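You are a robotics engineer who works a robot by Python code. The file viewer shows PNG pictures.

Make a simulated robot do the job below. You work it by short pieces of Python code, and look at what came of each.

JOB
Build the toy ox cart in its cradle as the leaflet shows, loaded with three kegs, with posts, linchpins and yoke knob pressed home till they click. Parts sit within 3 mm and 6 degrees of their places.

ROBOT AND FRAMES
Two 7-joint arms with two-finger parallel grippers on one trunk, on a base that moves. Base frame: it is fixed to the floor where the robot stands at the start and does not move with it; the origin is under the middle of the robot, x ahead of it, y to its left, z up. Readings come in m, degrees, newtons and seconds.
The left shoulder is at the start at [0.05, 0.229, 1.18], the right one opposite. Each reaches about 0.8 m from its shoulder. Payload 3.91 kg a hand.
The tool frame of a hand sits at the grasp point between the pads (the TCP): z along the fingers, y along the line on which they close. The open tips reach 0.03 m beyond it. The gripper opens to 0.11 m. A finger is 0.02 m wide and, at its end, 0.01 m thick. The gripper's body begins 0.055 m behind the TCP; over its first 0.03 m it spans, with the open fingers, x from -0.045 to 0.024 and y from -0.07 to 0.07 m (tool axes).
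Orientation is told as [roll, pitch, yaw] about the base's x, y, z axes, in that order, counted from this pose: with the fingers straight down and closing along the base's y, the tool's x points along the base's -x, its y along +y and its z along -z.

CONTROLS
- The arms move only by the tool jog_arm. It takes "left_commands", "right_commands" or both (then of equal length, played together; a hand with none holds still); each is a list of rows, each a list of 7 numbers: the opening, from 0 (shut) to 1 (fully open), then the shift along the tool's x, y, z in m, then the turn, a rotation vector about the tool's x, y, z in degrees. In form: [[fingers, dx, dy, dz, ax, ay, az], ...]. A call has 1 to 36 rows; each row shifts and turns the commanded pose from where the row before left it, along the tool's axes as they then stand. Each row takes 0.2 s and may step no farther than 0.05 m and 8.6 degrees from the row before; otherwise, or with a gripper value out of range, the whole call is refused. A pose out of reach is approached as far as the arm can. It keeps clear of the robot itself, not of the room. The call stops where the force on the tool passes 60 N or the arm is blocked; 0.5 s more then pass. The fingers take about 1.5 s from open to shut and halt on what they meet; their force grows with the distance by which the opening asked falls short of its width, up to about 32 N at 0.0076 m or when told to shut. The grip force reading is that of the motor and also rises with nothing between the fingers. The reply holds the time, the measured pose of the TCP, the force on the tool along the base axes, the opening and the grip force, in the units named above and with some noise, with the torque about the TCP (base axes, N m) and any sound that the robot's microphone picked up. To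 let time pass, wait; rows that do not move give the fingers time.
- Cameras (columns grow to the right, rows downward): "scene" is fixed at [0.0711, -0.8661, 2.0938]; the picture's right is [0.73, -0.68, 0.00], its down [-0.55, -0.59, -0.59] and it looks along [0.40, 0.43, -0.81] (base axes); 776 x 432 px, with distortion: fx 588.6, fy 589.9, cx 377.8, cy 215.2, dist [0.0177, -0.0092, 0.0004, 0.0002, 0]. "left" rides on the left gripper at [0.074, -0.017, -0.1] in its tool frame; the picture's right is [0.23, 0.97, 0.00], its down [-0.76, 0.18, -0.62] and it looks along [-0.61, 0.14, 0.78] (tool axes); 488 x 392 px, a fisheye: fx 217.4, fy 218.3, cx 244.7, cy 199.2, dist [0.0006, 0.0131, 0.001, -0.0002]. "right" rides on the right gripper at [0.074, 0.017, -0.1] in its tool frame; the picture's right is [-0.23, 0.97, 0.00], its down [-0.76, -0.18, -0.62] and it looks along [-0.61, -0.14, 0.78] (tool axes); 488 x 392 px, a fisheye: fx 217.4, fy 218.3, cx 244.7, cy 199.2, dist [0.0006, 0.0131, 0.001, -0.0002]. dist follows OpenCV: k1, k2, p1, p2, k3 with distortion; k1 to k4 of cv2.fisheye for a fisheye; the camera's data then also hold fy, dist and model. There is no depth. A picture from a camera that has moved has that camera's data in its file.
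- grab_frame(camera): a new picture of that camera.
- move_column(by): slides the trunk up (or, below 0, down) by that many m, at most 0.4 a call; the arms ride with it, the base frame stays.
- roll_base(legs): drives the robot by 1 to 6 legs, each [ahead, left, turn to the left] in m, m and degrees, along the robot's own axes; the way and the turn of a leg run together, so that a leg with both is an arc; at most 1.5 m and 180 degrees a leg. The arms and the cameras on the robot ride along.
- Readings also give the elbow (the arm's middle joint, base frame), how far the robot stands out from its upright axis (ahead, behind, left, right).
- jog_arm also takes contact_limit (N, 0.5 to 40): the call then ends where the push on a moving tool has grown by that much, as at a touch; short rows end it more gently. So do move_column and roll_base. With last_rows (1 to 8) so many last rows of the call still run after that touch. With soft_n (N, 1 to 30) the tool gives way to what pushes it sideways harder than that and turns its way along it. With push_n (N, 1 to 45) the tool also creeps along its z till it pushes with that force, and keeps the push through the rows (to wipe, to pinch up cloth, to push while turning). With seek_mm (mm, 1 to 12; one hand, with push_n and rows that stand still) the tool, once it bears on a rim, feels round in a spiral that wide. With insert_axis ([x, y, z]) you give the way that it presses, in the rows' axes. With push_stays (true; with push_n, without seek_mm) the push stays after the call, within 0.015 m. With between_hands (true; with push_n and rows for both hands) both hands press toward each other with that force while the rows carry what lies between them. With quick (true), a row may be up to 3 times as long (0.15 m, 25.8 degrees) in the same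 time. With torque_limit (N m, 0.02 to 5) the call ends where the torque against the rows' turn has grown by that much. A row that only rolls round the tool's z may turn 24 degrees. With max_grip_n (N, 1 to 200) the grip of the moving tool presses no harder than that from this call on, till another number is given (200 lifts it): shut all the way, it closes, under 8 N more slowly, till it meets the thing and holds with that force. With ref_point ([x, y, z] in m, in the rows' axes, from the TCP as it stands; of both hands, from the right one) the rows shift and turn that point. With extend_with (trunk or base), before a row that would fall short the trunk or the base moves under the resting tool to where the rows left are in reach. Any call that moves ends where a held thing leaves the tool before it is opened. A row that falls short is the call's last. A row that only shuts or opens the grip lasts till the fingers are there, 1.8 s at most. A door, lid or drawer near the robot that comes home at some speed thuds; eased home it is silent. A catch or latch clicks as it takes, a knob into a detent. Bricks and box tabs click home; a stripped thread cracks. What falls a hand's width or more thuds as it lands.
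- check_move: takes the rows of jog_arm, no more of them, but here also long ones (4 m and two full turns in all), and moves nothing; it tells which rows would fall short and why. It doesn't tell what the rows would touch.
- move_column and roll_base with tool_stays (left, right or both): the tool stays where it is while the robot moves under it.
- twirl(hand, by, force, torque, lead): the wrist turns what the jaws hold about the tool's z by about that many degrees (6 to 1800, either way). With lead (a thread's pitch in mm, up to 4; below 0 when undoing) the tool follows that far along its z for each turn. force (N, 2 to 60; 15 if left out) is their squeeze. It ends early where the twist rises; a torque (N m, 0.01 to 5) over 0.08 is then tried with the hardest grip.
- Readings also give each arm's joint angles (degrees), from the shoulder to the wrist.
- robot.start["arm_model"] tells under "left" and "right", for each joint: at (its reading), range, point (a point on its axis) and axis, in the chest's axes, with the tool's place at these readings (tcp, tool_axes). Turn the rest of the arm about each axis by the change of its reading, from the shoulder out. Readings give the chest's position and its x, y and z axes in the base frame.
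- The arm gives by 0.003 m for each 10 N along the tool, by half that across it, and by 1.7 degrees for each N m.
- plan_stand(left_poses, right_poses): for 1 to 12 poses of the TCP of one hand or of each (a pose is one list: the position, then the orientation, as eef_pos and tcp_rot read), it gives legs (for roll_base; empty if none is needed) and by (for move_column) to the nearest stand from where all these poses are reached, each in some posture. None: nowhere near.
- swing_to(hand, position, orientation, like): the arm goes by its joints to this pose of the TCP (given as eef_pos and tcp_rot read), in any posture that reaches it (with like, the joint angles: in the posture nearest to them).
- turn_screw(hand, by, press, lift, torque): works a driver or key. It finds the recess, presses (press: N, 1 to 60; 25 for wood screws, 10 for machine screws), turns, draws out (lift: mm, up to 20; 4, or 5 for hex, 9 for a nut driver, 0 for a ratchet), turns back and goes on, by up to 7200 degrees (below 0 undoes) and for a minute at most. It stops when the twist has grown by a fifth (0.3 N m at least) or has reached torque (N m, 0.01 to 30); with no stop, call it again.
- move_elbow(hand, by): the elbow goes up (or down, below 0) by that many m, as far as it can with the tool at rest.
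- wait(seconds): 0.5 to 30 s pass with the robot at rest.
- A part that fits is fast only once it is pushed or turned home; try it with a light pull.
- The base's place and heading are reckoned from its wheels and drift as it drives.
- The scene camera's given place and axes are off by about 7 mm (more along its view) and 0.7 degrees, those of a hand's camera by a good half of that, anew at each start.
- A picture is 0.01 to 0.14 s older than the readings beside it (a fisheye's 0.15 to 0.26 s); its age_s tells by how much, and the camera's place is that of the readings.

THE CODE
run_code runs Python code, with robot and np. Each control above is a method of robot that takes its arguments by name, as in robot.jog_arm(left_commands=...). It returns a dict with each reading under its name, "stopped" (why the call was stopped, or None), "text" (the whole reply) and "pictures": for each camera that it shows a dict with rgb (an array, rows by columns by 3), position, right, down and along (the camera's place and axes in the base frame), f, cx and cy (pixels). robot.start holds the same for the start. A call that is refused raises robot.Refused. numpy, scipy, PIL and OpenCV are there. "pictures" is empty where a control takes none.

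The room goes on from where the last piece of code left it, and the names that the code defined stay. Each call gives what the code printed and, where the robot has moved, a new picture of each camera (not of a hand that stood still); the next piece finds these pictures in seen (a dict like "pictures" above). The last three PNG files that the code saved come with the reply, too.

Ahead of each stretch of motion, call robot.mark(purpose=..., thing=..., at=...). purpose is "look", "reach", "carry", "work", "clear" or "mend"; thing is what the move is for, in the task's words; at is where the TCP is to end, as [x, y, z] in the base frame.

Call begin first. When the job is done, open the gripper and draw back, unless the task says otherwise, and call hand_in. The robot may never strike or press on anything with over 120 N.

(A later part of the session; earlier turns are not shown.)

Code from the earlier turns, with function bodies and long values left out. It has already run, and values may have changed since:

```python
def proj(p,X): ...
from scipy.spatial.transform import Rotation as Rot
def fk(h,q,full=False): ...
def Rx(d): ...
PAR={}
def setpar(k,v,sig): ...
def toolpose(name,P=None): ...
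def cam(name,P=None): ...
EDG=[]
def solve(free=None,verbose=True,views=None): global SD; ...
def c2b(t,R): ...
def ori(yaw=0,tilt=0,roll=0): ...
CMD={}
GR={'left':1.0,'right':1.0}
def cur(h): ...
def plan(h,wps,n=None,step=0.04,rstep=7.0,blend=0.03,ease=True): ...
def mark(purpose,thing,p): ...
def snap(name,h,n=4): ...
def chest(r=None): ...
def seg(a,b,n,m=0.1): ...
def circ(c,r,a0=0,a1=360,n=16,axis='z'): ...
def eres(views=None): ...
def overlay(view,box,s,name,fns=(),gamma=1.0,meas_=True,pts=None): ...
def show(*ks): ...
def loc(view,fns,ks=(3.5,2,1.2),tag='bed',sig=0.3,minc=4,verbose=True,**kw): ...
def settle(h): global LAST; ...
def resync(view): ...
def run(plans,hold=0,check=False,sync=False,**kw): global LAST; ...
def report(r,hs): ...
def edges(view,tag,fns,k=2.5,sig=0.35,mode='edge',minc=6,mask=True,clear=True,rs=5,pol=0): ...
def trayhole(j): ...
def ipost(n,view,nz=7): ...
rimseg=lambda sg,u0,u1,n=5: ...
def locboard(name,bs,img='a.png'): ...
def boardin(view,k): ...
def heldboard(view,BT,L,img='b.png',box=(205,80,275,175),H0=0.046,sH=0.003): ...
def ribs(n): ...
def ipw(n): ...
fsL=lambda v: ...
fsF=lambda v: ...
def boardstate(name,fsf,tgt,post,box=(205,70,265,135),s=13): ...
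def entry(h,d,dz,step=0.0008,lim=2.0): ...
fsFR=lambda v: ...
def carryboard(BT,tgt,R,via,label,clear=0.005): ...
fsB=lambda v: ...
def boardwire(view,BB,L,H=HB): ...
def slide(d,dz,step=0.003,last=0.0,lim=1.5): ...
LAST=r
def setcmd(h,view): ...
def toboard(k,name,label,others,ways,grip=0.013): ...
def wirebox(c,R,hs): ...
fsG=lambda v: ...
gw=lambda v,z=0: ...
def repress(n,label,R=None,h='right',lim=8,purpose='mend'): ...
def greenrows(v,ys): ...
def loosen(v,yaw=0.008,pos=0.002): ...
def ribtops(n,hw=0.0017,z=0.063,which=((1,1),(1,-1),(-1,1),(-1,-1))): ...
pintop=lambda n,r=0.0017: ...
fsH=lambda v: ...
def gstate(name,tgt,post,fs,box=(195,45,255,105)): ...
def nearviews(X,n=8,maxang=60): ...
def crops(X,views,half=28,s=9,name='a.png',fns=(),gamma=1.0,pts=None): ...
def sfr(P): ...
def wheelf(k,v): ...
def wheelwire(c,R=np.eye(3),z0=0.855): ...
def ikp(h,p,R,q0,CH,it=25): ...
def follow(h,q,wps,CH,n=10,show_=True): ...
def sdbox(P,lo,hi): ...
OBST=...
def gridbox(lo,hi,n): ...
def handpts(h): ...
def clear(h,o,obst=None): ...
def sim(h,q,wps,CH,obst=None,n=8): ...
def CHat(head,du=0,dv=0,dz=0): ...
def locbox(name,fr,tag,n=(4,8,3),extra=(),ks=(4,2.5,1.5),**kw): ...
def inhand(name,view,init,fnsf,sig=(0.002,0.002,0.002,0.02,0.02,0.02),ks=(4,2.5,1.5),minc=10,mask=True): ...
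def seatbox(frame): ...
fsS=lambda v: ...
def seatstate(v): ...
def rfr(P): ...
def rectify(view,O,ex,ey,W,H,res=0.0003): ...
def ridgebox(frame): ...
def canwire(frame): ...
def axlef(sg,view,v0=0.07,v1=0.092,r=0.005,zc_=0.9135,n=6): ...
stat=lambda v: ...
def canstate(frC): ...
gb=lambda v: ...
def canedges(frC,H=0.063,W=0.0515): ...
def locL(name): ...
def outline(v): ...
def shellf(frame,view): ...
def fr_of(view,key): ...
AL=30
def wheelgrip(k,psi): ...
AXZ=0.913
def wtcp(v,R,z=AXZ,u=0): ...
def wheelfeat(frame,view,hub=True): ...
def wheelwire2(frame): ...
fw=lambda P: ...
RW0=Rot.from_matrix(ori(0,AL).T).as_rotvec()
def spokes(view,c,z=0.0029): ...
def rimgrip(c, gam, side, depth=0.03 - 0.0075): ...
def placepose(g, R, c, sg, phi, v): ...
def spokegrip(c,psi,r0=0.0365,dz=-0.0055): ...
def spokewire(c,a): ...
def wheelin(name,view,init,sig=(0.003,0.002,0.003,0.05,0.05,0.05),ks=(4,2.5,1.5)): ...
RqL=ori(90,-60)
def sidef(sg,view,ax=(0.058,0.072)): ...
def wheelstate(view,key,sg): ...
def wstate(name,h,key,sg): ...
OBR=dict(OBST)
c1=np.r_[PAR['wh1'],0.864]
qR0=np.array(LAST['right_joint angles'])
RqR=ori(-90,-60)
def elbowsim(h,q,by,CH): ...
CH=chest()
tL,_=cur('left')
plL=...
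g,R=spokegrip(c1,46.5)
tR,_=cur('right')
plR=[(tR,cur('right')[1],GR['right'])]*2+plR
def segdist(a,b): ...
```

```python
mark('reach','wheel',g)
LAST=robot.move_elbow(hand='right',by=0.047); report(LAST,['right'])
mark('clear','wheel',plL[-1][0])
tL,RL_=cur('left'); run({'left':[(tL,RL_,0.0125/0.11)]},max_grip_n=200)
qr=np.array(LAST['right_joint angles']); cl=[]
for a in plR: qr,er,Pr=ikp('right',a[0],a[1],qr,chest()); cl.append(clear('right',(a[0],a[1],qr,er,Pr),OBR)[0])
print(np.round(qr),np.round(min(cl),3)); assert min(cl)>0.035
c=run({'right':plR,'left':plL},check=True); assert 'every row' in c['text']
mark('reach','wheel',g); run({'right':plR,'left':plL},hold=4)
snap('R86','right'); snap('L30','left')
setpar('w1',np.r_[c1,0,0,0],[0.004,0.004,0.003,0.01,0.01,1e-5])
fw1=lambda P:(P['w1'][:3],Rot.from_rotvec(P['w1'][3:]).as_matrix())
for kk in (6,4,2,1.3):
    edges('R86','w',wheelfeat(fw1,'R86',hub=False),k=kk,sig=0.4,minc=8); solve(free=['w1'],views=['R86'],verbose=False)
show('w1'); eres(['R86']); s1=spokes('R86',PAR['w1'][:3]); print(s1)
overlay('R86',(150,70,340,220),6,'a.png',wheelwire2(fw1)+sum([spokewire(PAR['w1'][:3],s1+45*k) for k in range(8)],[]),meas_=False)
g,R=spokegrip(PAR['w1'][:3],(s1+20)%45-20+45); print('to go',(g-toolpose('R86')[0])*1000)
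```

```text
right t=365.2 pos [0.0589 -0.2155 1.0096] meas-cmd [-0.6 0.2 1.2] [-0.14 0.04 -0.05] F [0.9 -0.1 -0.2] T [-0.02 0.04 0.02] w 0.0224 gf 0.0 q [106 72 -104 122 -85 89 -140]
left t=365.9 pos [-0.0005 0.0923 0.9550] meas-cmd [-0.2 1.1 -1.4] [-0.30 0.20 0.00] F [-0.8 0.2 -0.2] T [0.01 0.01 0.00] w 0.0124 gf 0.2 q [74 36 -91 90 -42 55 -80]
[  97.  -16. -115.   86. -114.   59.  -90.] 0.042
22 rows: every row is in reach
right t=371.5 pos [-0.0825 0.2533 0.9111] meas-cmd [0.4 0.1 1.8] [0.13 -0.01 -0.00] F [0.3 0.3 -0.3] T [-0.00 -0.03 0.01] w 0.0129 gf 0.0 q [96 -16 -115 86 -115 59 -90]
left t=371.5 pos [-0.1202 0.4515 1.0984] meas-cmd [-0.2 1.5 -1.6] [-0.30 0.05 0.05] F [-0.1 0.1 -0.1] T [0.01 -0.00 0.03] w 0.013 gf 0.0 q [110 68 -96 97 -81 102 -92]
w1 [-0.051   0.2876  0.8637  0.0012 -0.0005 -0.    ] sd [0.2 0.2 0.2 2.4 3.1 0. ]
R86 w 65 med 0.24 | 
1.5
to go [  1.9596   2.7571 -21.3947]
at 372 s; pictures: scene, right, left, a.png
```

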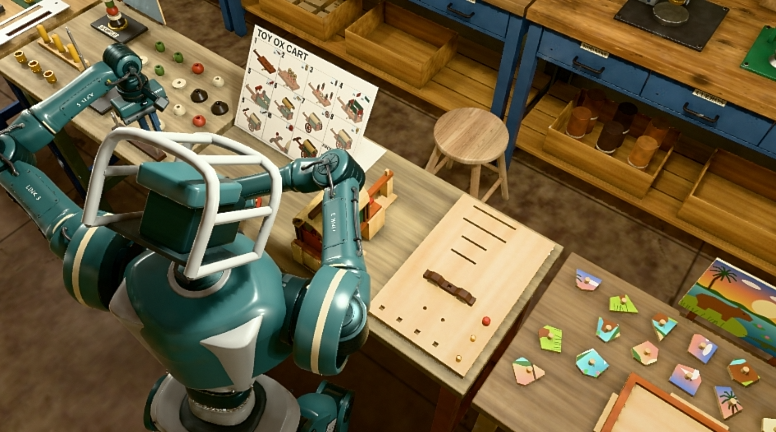

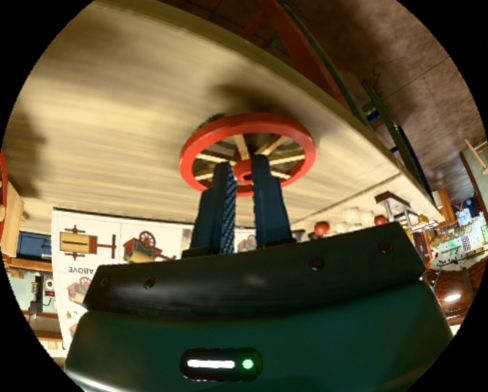

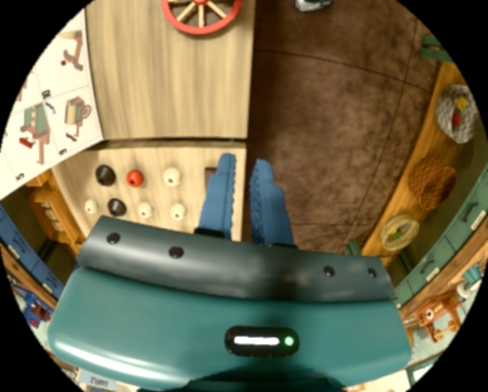

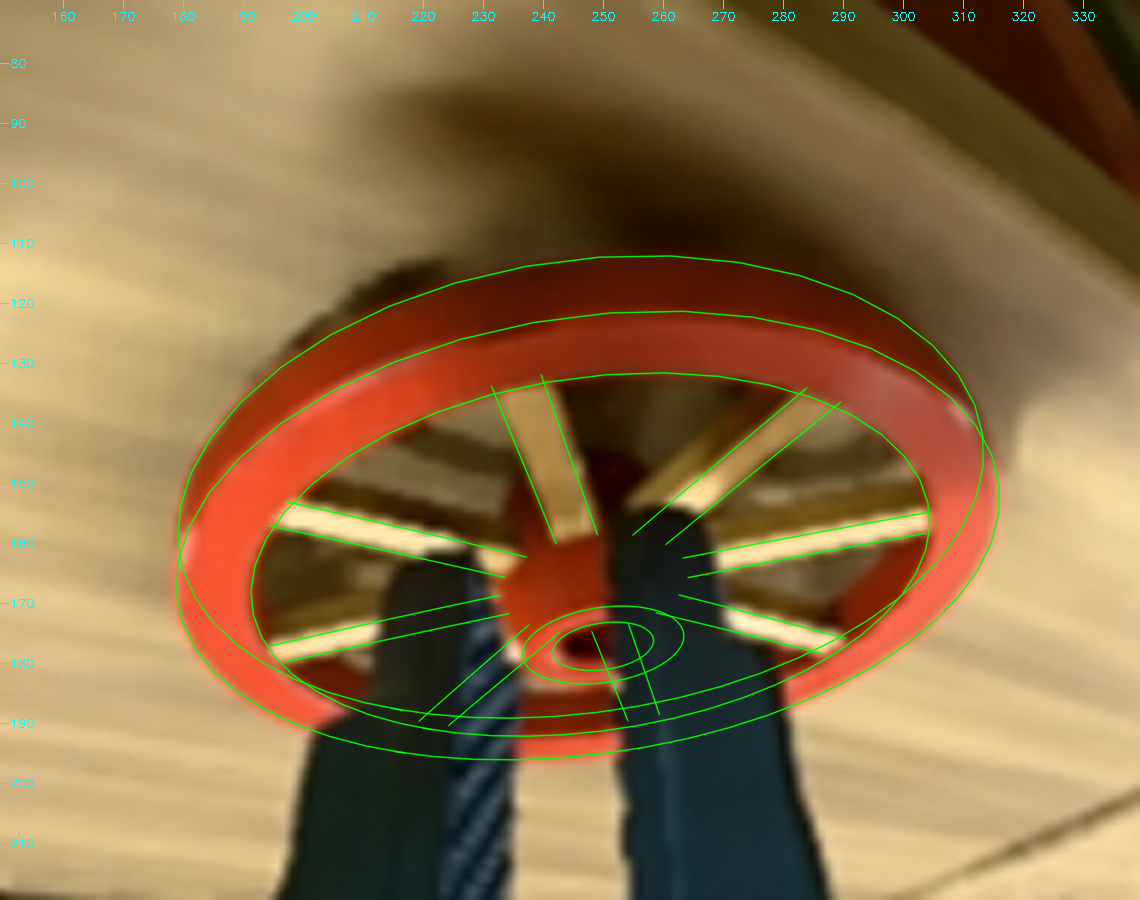

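```python
resync('R86'); t,R0_=cur('right'); g=g+[0,0,0.0005]
r=run({'right':[(t+(g-t)*[min(1,2.5*a),min(1,2.5*a),a],R0_,GR['right']) for a in (0.2,0.42,0.6,0.72,0.82,0.91,1.0)]},hold=1,contact_limit=1.5)
if not r['stopped']:
    t,R=cur('right'); r=run({'right':[(t,R,0.0)]},hold=2,max_grip_n=28)
snap('R87','right')
t_,R_=toolpose('R87')
fW=wheelin('h_w1','R87',np.r_[R_.T@(PAR['w1'][:3]-t_),RW0])
```

```text
right t=373.4 pos [-0.0805 0.2559 0.8901] meas-cmd [0.2 -0.4 0.6] [0.13 -0.01 -0.00] F [0.7 -0.4 1.0] T [0.03 -0.00 -0.01] w 0.0129 gf 0.0 q [91 -16 -114 84 -120 60 -92]
right t=374.6 pos [-0.0804 0.2558 0.8902] meas-cmd [0.3 -0.5 0.7] [0.13 -0.01 -0.00] F [-0.1 0.3 -0.2] T [-0.04 0.01 0.02] w 0.0046 gf 31.0 q [91 -16 -114 84 -120 60 -92]
R87 h_w1 54 med 0.20 | 
h_w1 [-24.6   0.   43.4] [  -1.39 -150.32    1.47] sd [0.2 0.1 0.2] [2.02 0.2  0.61]
centre [-24.6   0.   43.4] axis tilt in xz 29.68 side -0.78
at 375 s; pictures: scene, right, a.png
```

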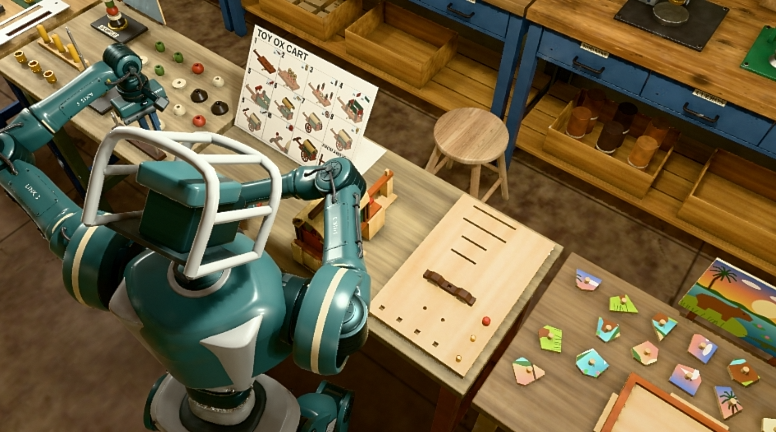

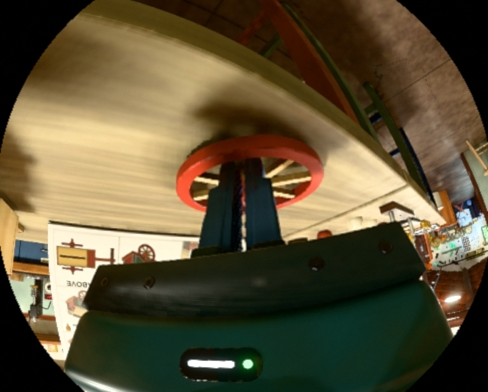

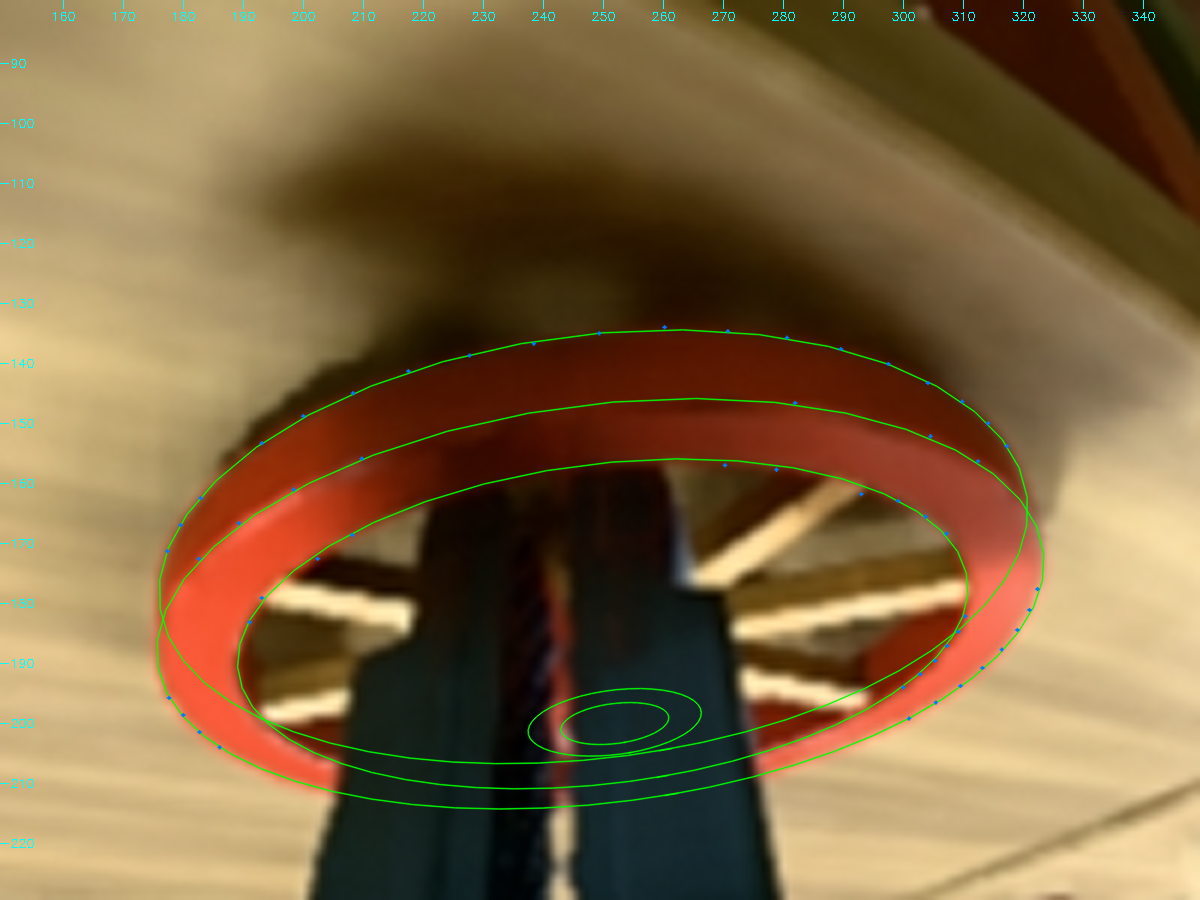

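```python
setcmd('right','R87'); CMD['right']=(CMD['right'][0],c2b(np.zeros(3),ori(46.5,AL))[1]); t,R=cur('right')
WC=PAR['h_w1'][:3].copy()
Ra=ori(-80,-42)
pl=plan('right',[(t+[-0.012,-0.012,0.10],R),((-0.11,0.11,1.15),ori(15,15)),((-0.07,-0.05,1.19),ori(-45,-10)),(wtcp(-0.16,Ra,1.08,u=0.0),Ra),(wtcp(-0.135,RqR,0.96),RqR),(wtcp(-0.125,RqR,0.917),RqR),(wtcp(-0.121,RqR,0.915),RqR)],blend=0.025,step=0.042,rstep=7.5)
q=np.array(LAST['right_joint angles']); cl=[];low=[];Q=[]
for p,R_,_ in pl:
    q,err,P=ikp('right',p,R_,q,chest()); cl.append(clear('right',(p,R_,q,err,P),OBR)); Ww=circ([0,0,0],0.058,n=24)@(R_@Rot.from_rotvec(PAR['h_w1'][3:]).as_matrix()).T+p+R_@WC
    low.append(min(float(sdbox(Ww,*b).min()) for b in OBR.values())); Q.append(np.r_[q,err*1000])
print(len(pl),min(cl),np.round(low,3)); print(np.round(Q[::3]+Q[-1:]))
c=run({'right':pl},check=True)
```

```text
29 (0.0291081122921628, 'fore', 'ridge') [0.026 0.053 0.094 0.104 0.083 0.081 0.07  0.068 0.065 0.052 0.043 0.037
 0.036 0.038 0.044 0.054 0.066 0.069 0.071 0.077 0.081 0.09  0.101 0.098
 0.086 0.062 0.039 0.016 0.006]
[[  92.  -15. -113.   85. -118.   61.  -92.    0.]
 [ 104.  -10. -102.   95. -107.   71.  -92.    0.]
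 [ 113.   -0.  -90.  104.  -87.   87.  -79.    0.]
 [ 117.   10.  -83.  108.  -72.   95.  -65.    0.]
 [ 117.   22.  -82.  112.  -64.   95.  -49.    0.]
 [ 117.   36.  -81.  116.  -56.   95.  -36.    0.]
 [ 113.   55.  -80.  123.  -54.   88.  -31.    0.]
 [ 106.   78.  -81.  127.  -54.   78.  -36.    0.]
 [  93.   95.  -92.  131.  -53.   53.  -50.    0.]
 [  83.   92. -110.  129.  -42.   28.  -78.    0.]
 [  82.   90. -111.  128.  -42.   26.  -80.    0.]]
29 rows: every row is in reach
at 375 s; pictures: scene
```

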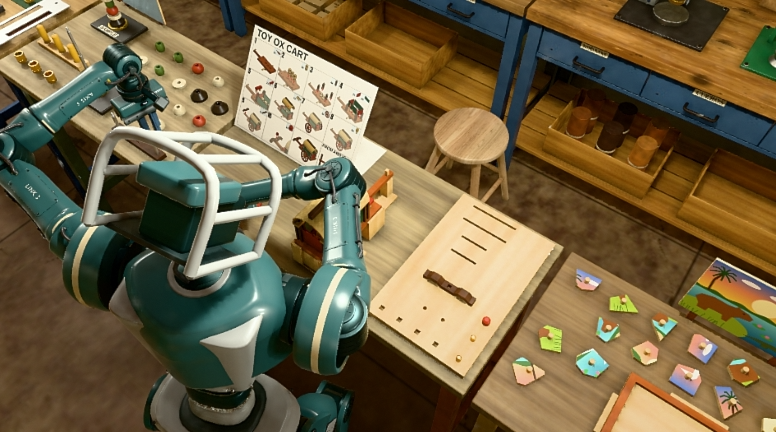

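```python
mark('carry','wheel',wtcp(-0.066,RqR)); run({'right':pl},hold=4)
snap('R88','right')
fW=wheelin('h_w1','R88',PAR['h_w1'].copy())
EDG[:]=[x for x in EDG if x[0]!='R88']; loosen('R88',yaw=0.003,pos=0.003); loc('R88',sidef(-1,'R88'),ks=(5,3,1.5)); resync('R88')
overlay('R88',(100,10,350,220),5,'b.png',sidef(-1,'R88')+wheelwire2(fr_of('R88','h_w1')),gamma=0.6); m=wheelstate('R88','h_w1',-1)
```

```text
right t=381.3 pos [0.0006 -0.1487 0.9599] meas-cmd [0.6 -2.5 1.9] [0.10 -0.10 0.08] F [0.1 0.3 -0.3] T [-0.04 0.01 0.02] w 0.0045 gf 31.3 q [78 91 -106 128 -42 27 -79]
R88 h_w1 40 med 0.34 | 
h_w1 [-22.9   1.6  41.9] [   2.54 -148.07    1.21] sd [0.3 0.2 0.4] [2.31 0.27 0.75]
centre [-22.9   1.6  41.9] axis tilt in xz 31.89 side -1.38
R88 bed 52 med 0.21 | 
view corr [ 0.6  1.7 -1.4] [ 0.06 -0.01 -0.18] tool [ 0.0018 -0.145   0.9587]
bore mouth mm u 3.8 v -107.5 z-err 5.5 | axis tilt u -1.49 z -2.07 deg
at 381 s; pictures: scene, right, a.png, b.png
```

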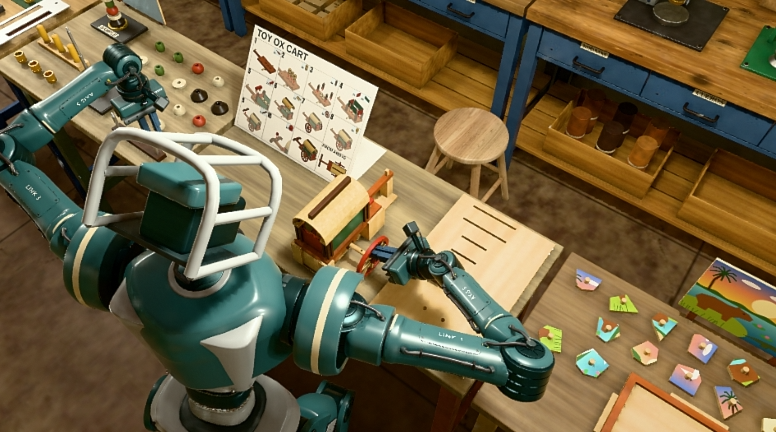

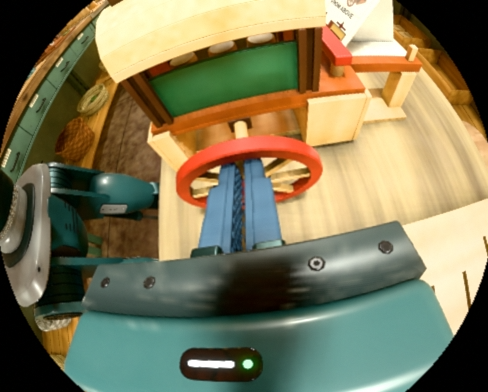

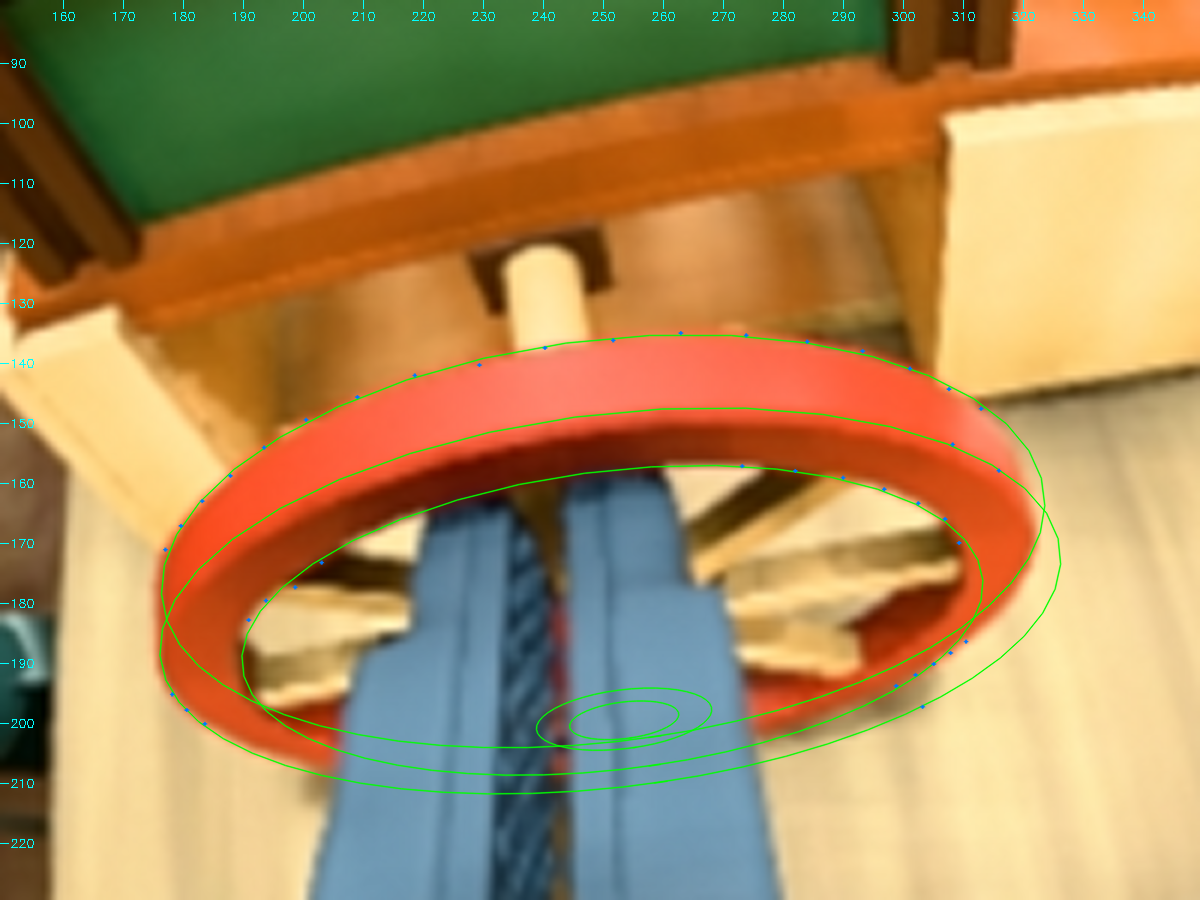

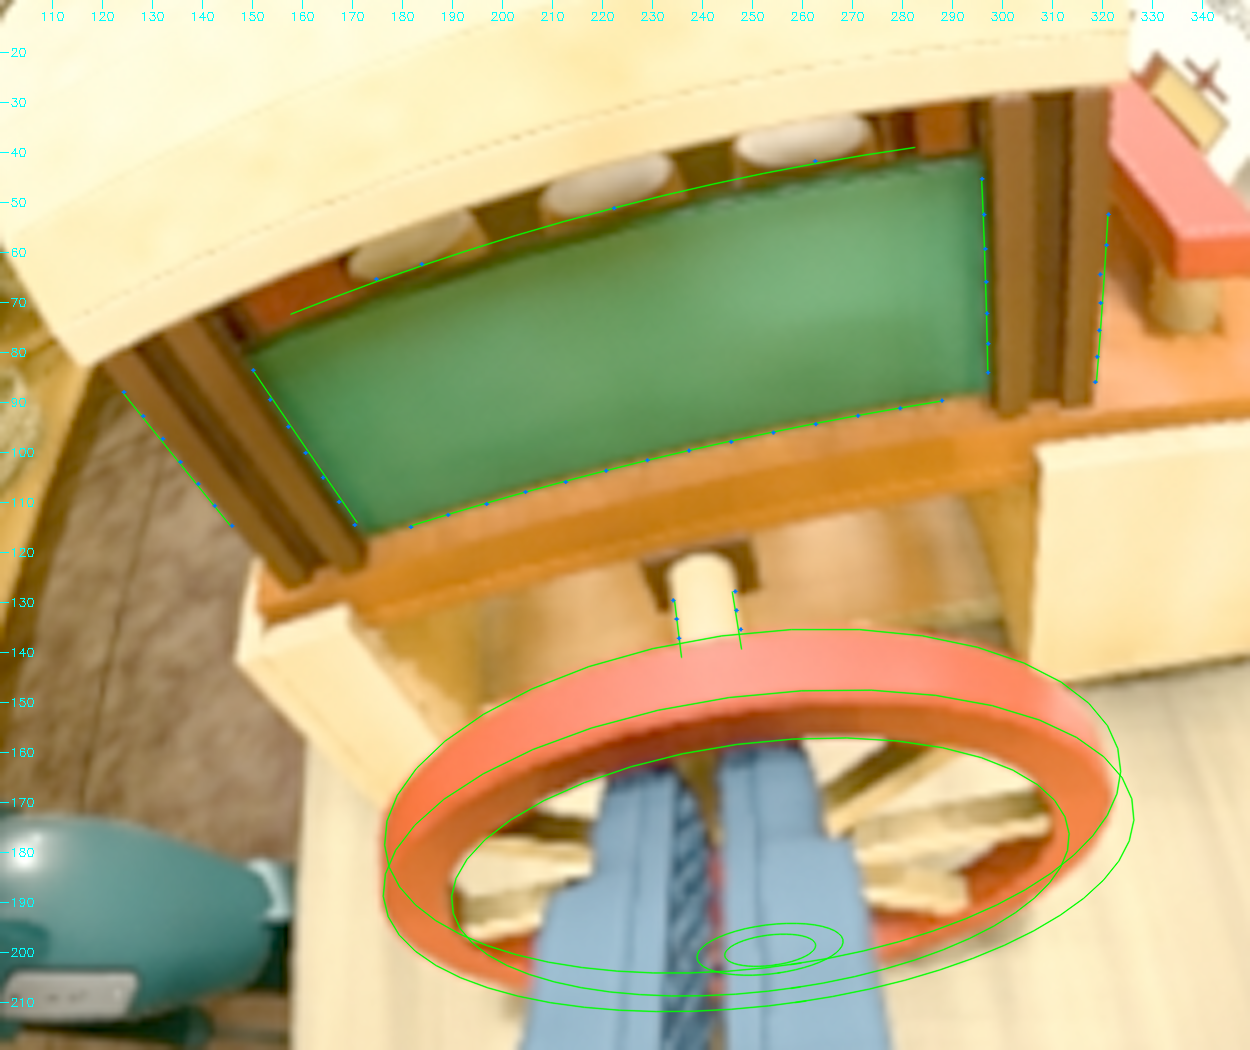

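```python
def refitwheel(key,view,inits):
    best=None
    for x0 in inits:
        setpar(key,x0,(0.004,0.002,0.004,0.1,0.1,0.1)); f=fr_of(view,key)
        for kk in (3,2,1.3):
            n=edges(view,key,wheelfeat(f,view,hub=False),k=kk,sig=0.4,minc=8); solve(free=[key],views=[view],verbose=False)
        ed=[x for x in EDG if x[0]==view and x[5]==key][0]; res=((proj(cam(view),ed[1](PAR))-ed[2])*ed[3]).sum(1); sc=(np.abs(res)<0.6).sum()
        z=Rot.from_rotvec(PAR[key][3:]).as_matrix()[:,2]; print(n,sc,np.round(PAR[key][:3]*1000,1),np.round(np.degrees(np.arctan2(-z[0],-z[2])),2),np.round(np.degrees(np.arcsin(z[1])),2))
        if best is None or sc>best[0]: best=(sc,PAR[key].copy())
    PAR[key]=best[1]; edges(view,key,wheelfeat(fr_of(view,key),view,hub=False),k=1.3,sig=0.4,minc=8)
    overlay(view,(160,110,340,230),7,'a.png',wheelwire2(fr_of(view,key)))
x87=np.array([-0.0246,0,0.0434]); piv=np.array([0.004,0,0.026]); inits=[]
for da in (-3,0,3,5,7):
    Q=Rot.from_rotvec([0,np.radians(da),0]); inits.append(np.r_[piv+Q.apply(x87-piv),(Q*Rot.from_rotvec(RW0)).as_rotvec()])
refitwheel('h_w1','R88',inits); m=wheelstate('R88','h_w1',-1)
```

```text
40 32 [-23.    1.6  41.6] 31.74 -1.51
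37 36 [-21.8   2.2  40.6] 32.61 -1.56
48 41 [-22.8   0.1  45.3] 34.24 0.1
48 39 [-22.5   0.2  45. ] 34.12 -0.0
47 38 [-22.5   0.1  45.1] 34.1 -0.0
bore mouth mm u 2.0 v -104.4 z-err 4.4 | axis tilt u -0.01 z -4.41 deg
at 381 s; pictures: a.png
```

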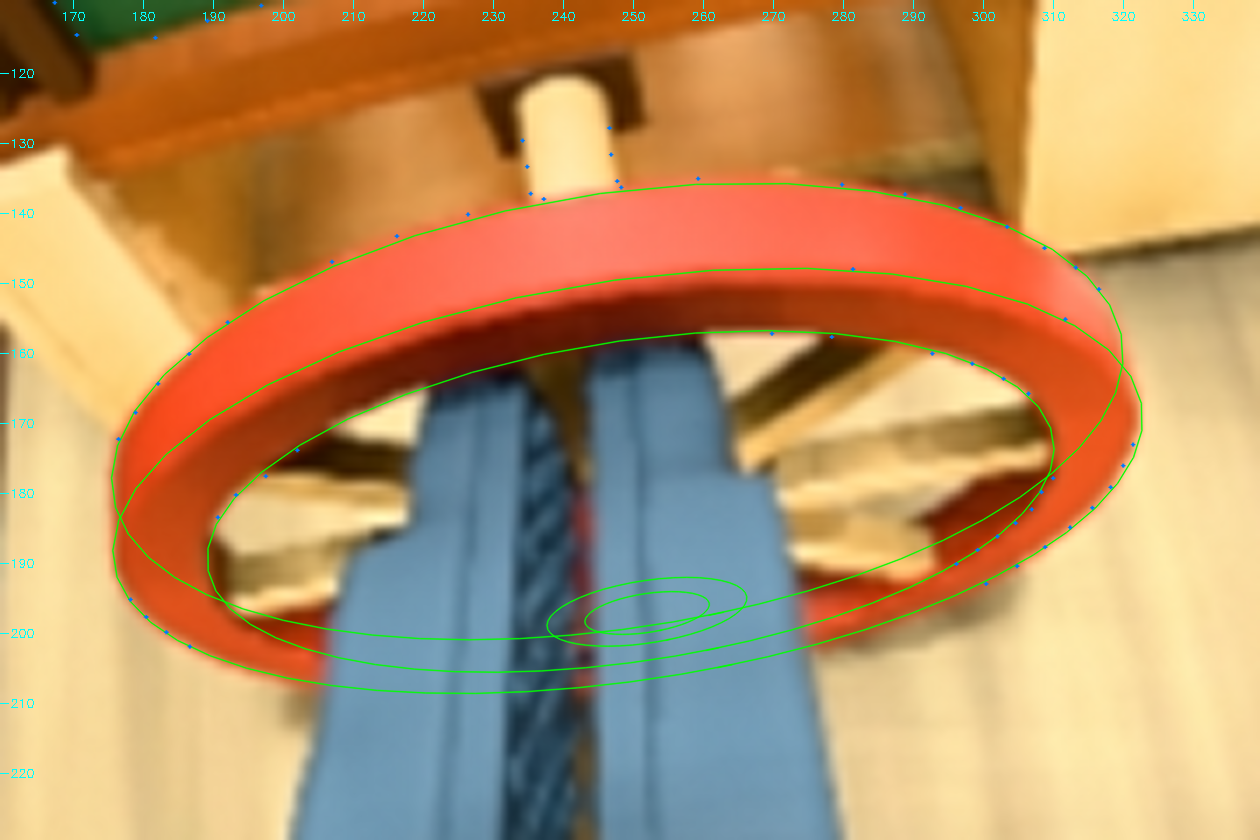

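```python
t,R=cur('right'); Q=Rx(-4.3); mouth=m+[0,0,AXZ]
tgt=np.array([0.0002,-0.1005,AXZ+0.0002]); R2=Q@R; t2=tgt-Q@(mouth-t)
pl=plan('right',[(t2,R2)],step=0.004,rstep=1.5,ease=False); print(len(pl),t2-t)
run({'right':pl},hold=3)
def wstate(name,h,key,sg):
    snap(name,h); refitwheel(key,name,[PAR[key].copy()]); EDG[:]=[x for x in EDG if x[0]!=name]
    loosen(name,yaw=0.003,pos=0.003); fs=sidef(sg,name); fs=fs[:1]+fs[2:]; loc(name,fs,ks=(4,2.5,1.5)); resync(name)
    overlay(name,(100,10,390,220),4.5,'b.png',fs+wheelwire2(fr_of(name,key)),gamma=0.6); return wheelstate(name,key,sg)
m=wstate('R89','right','h_w1',-1)
```

```text
3 [-0.0018  0.0072 -0.0013]
right t=382.6 pos [-0.0037 -0.1402 0.9577] meas-cmd [-3.6 -2.4 0.3] [0.30 0.11 0.01] F [-0.1 -0.2 -0.4] T [0.00 0.00 0.02] w 0.0045 gf 31.1 q [78 90 -104 130 -55 27 -64]
53 44 [-22.8   0.1  45.4] 34.05 0.16
R89 bed 48 med 0.25 | 
view corr [ 1.8  2.7 -0.8] [ 0.01 -0.04 -0.12] tool [-0.0009 -0.1372  0.9571]
bore mouth mm u -0.8 v -99.8 z-err -0.1 | axis tilt u 0.10 z -0.01 deg
at 383 s; pictures: scene, right, a.png, b.png
```

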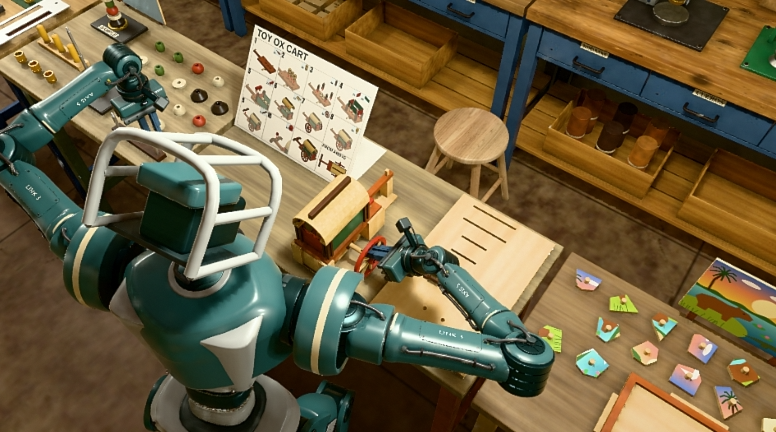

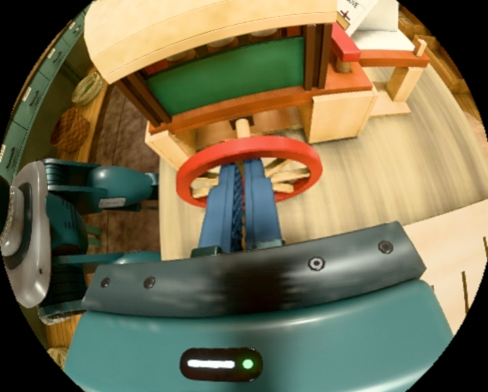

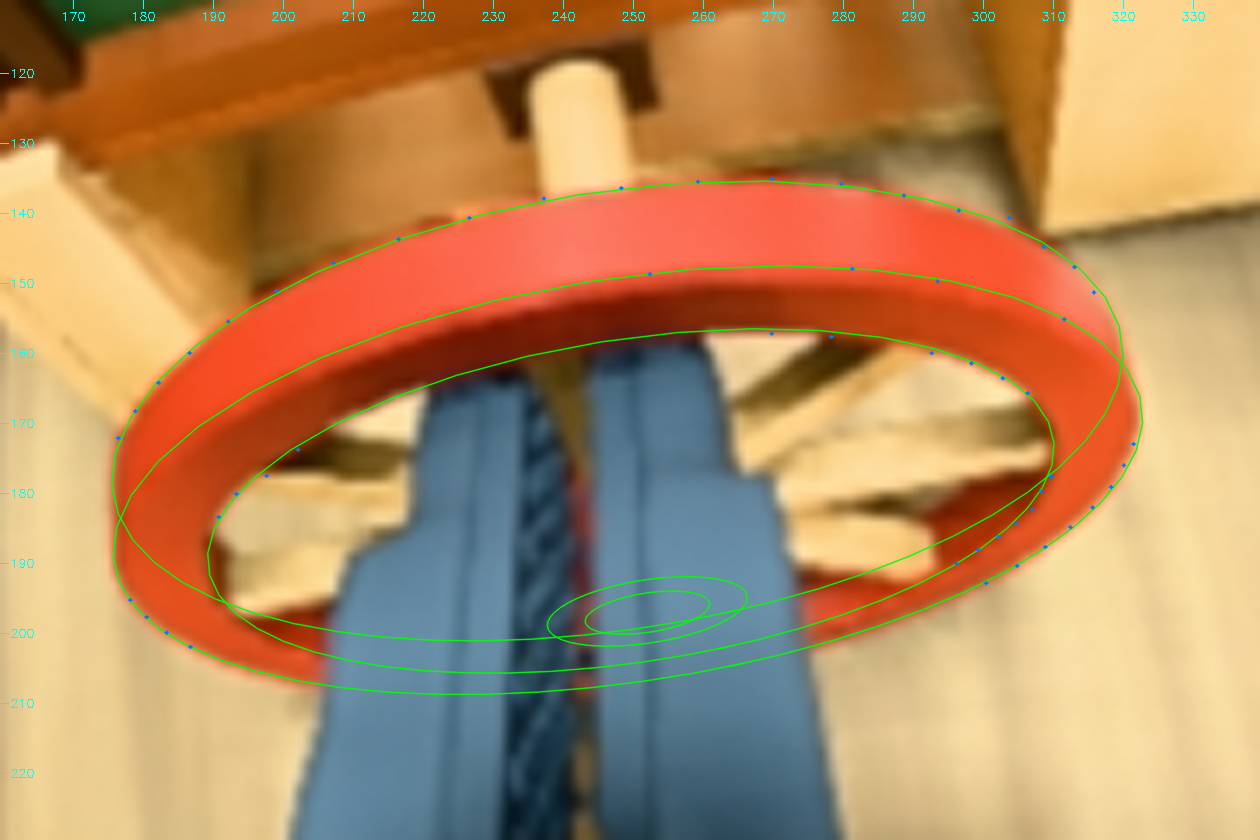

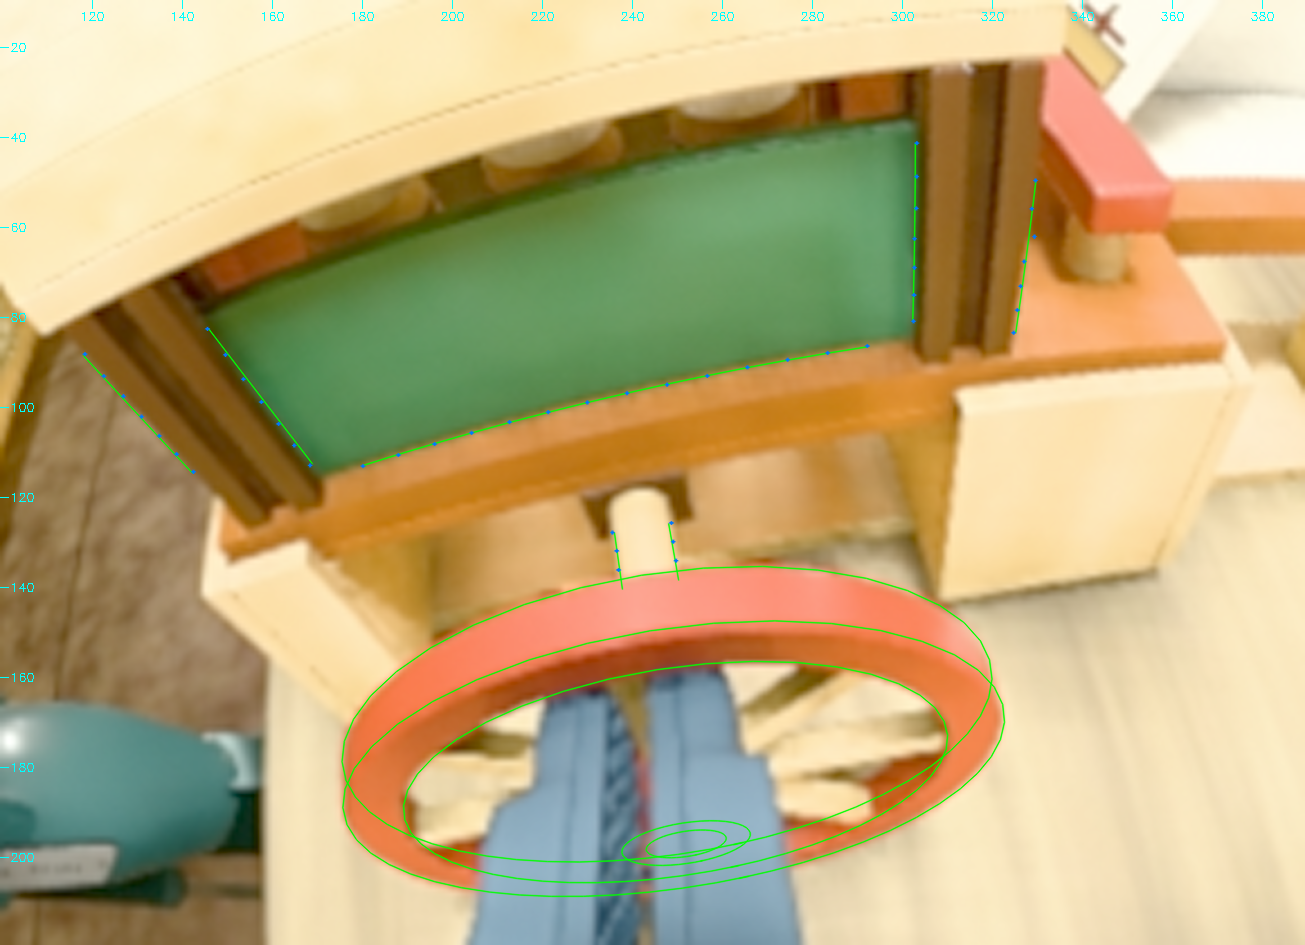

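```python
t,R=cur('right'); p=t+[0.0006,0,0]
ds=np.cumsum([0.0005]+[0.001]*7+[0.0025]*13+[0.001]*9)
r=run({'right':[(p+[0,d,0],R,0.0) for d in ds]},hold=1,contact_limit=2.5)
if r['stopped']: settle('right')
def wstate(name,h,key,sg):
    snap(name,h); refitwheel(key,name,[PAR[key].copy()]); EDG[:]=[x for x in EDG if x[0]!=name]
    loosen(name,yaw=0.003,pos=0.003); fs=sidef(sg,name); fs=fs[1:6]; loc(name,fs,ks=(3,2,1.5)); resync(name)
    overlay(name,(100,10,390,220),4.5,'b.png',fs+wheelwire2(fr_of(name,key)),gamma=0.6); return wheelstate(name,key,sg)
m=wstate('R90','right','h_w1',-1)
```

```text
right t=389.4 pos [-0.0018 -0.0935 0.9573] meas-cmd [-1.6 -5.3 0.2] [0.30 0.11 0.01] F [1.1 -0.6 0.1] T [0.03 -0.00 0.01] w 0.0046 gf 31.3 q [87 79 -114 130 -69 20 -46]
   ["stopped in row 31 (right hand): the force on the tool changed by as much as was asked; the commanded pose now lies on the row's line, as far along as the tool got"]
right t=389.9 pos [-0.0018 -0.0935 0.9573] meas-cmd [0.0 0.0 0.0] [0.30 0.11 0.01] F [-0.1 -0.2 -0.4] T [0.01 -0.01 -0.03] w 0.0046 gf 31.1 q [87 79 -114 130 -69 20 -46]
51 43 [-22.8   0.3  45.2] 33.91 -0.27
R90 bed 26 med 0.19 | 
view corr [ 0.1 -1.2 -1.3] [ 0.03 -0.14  0.45] tool [-0.002  -0.093   0.9557]
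bore mouth mm u -1.9 v -55.7 z-err -1.5 | axis tilt u 0.18 z 0.06 deg
at 390 s; pictures: scene, right, a.png, b.png
```

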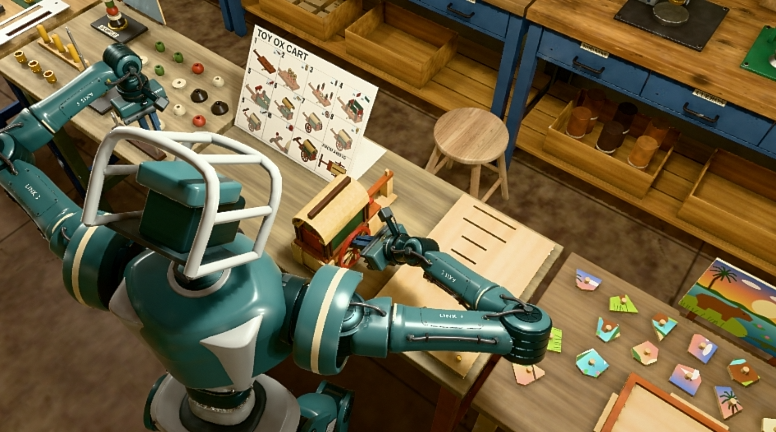

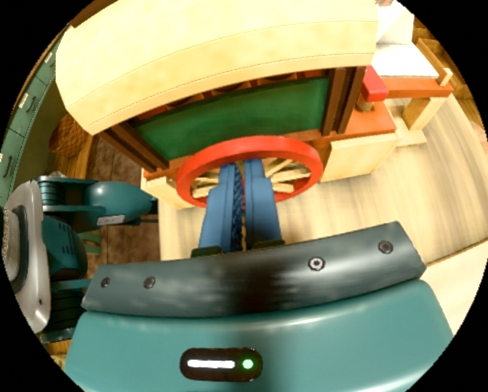

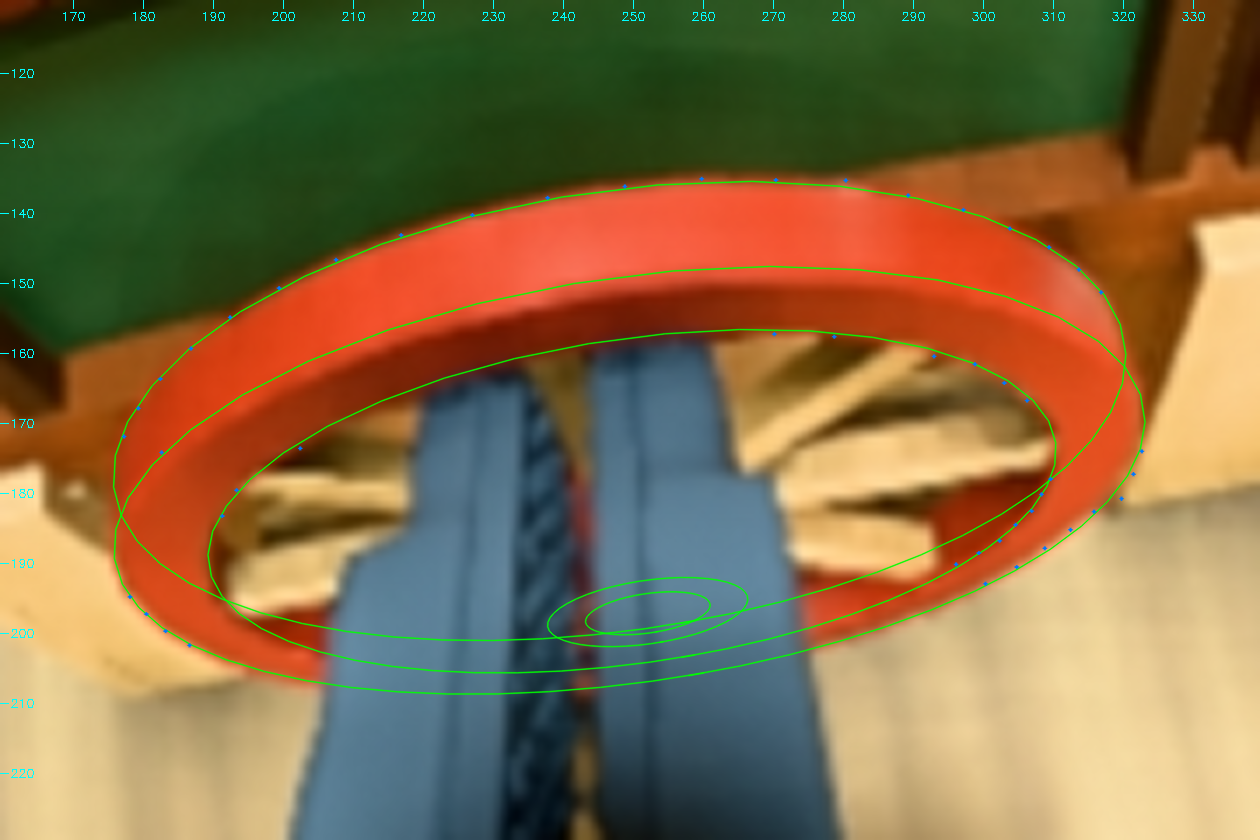

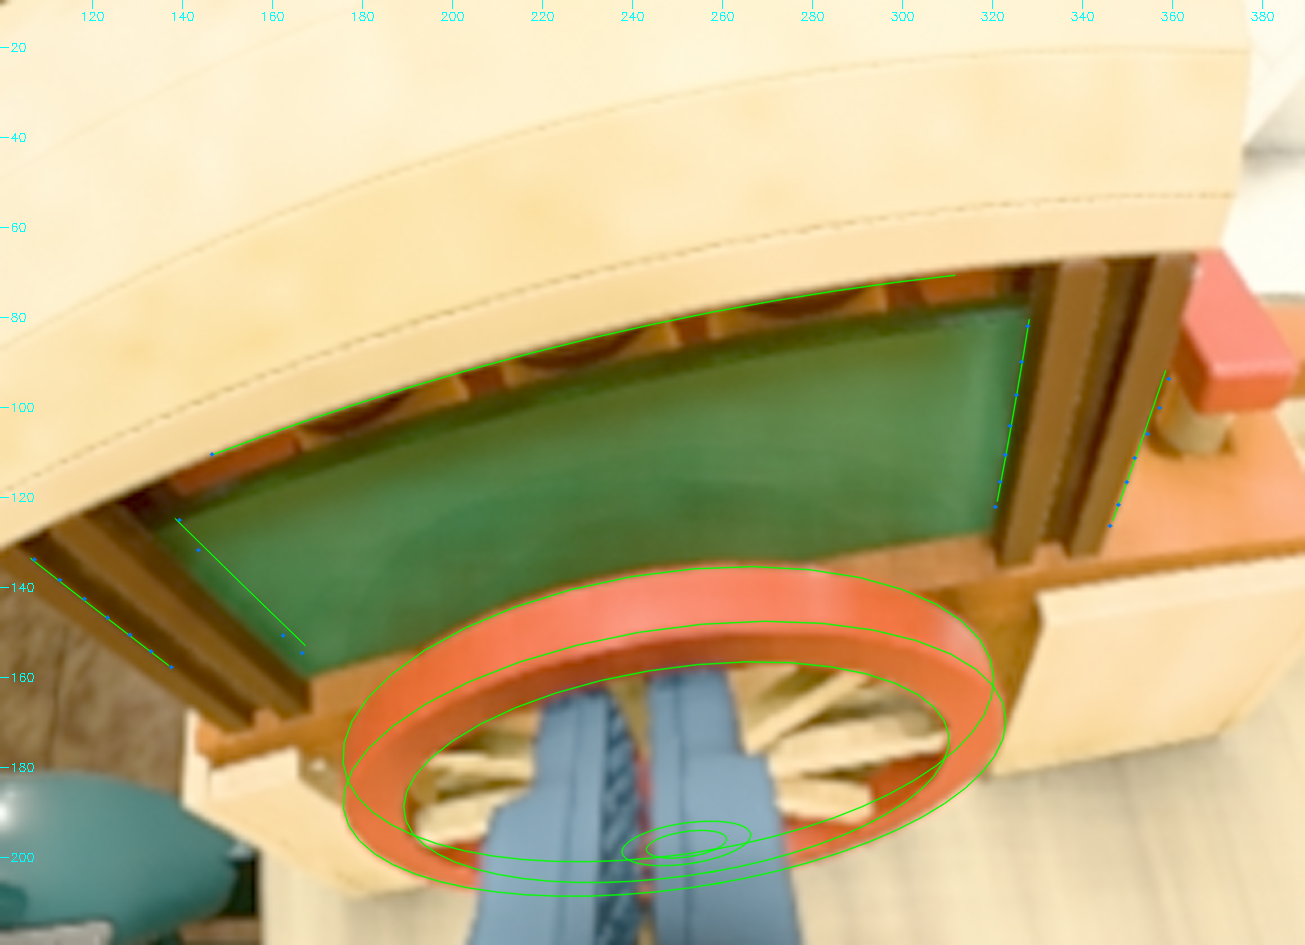

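```python
PAR['view_R90'][:]=PAR['view_R89']; setcmd('right','R90'); CMD['right']=(CMD['right'][0],c2b(np.zeros(3),R2)[1])
print('pin A'); pa=nearviews([-0.0695,-0.4098,0.873],8)
print('pin B'); pb=nearviews([-0.0093,-0.4099,0.873],8)
print('knob'); pk=nearviews([0.0442,-0.4121,0.874],8)
crops([-0.0695,-0.4098,0.873],pa[:4],half=14,s=12,name='a.png')
crops([-0.0093,-0.4099,0.873],pb[:4],half=14,s=12,name='b.png')
crops([0.0442,-0.4121,0.874],pk[:4],half=14,s=12,name='c.png')
```

```text
pin A
0.83 mm/px R33 [172. 175.] [ 0.41 -0.43 -0.81]
0.95 mm/px R28 [125. 189.] [ 0.36 -0.62 -0.69]
1.11 mm/px R23 [ 92. 197.] [ 0.31 -0.74 -0.6 ]
1.29 mm/px R19 [ 64. 204.] [ 0.26 -0.81 -0.52]
1.38 mm/px R3 [285.  66.] [ 0.12  0.14 -0.98]
1.47 mm/px R18 [ 89. 174.] [ 0.23 -0.72 -0.66]
1.97 mm/px R60 [ 75. 275.] [-0.81 -0.48 -0.33]
1.99 mm/px R61 [ 76. 277.] [-0.81 -0.48 -0.33]
pin B
1.09 mm/px R28 [155. 235.] [ 0.57 -0.55 -0.61]
1.23 mm/px R23 [121. 237.] [ 0.51 -0.67 -0.54]
1.33 mm/px R82 [92. 35.] [ 0.02 -0.59 -0.8 ]
1.34 mm/px R85 [92. 33.] [ 0.01 -0.6  -0.8 ]
1.34 mm/px R83 [91. 35.] [ 0.02 -0.6  -0.8 ]
1.34 mm/px R84 [91. 35.] [ 0.02 -0.6  -0.8 ]
1.39 mm/px R19 [ 92. 240.] [ 0.44 -0.75 -0.48]
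1.44 mm/px R3 [299. 106.] [ 0.31  0.13 -0.94]
knob
1.16 mm/px R4 [182.  35.] [-0.18 -0.2  -0.96]
1.36 mm/px R82 [86. 80.] [ 0.2  -0.59 -0.78]
1.36 mm/px R85 [87. 78.] [ 0.19 -0.59 -0.78]
1.37 mm/px R83 [86. 80.] [ 0.2  -0.59 -0.78]
1.37 mm/px R84 [86. 80.] [ 0.2  -0.59 -0.78]
1.53 mm/px R3 [308. 140.] [ 0.45  0.12 -0.88]
1.67 mm/px R18 [128. 233.] [ 0.51 -0.64 -0.57]
2.06 mm/px R27 [ 32. 185.] [ 0.11 -0.87 -0.48]
R33 158 160 | R28 110 175 | R23 77 183 | R19 49 189 | 
R28 140 220 | R23 107 223 | R82 77 21 | R85 78 19 | 
R4 167 20 | R82 72 66 | R85 72 63 | R83 72 65 |
at 390 s; pictures: a.png, b.png, c.png
```

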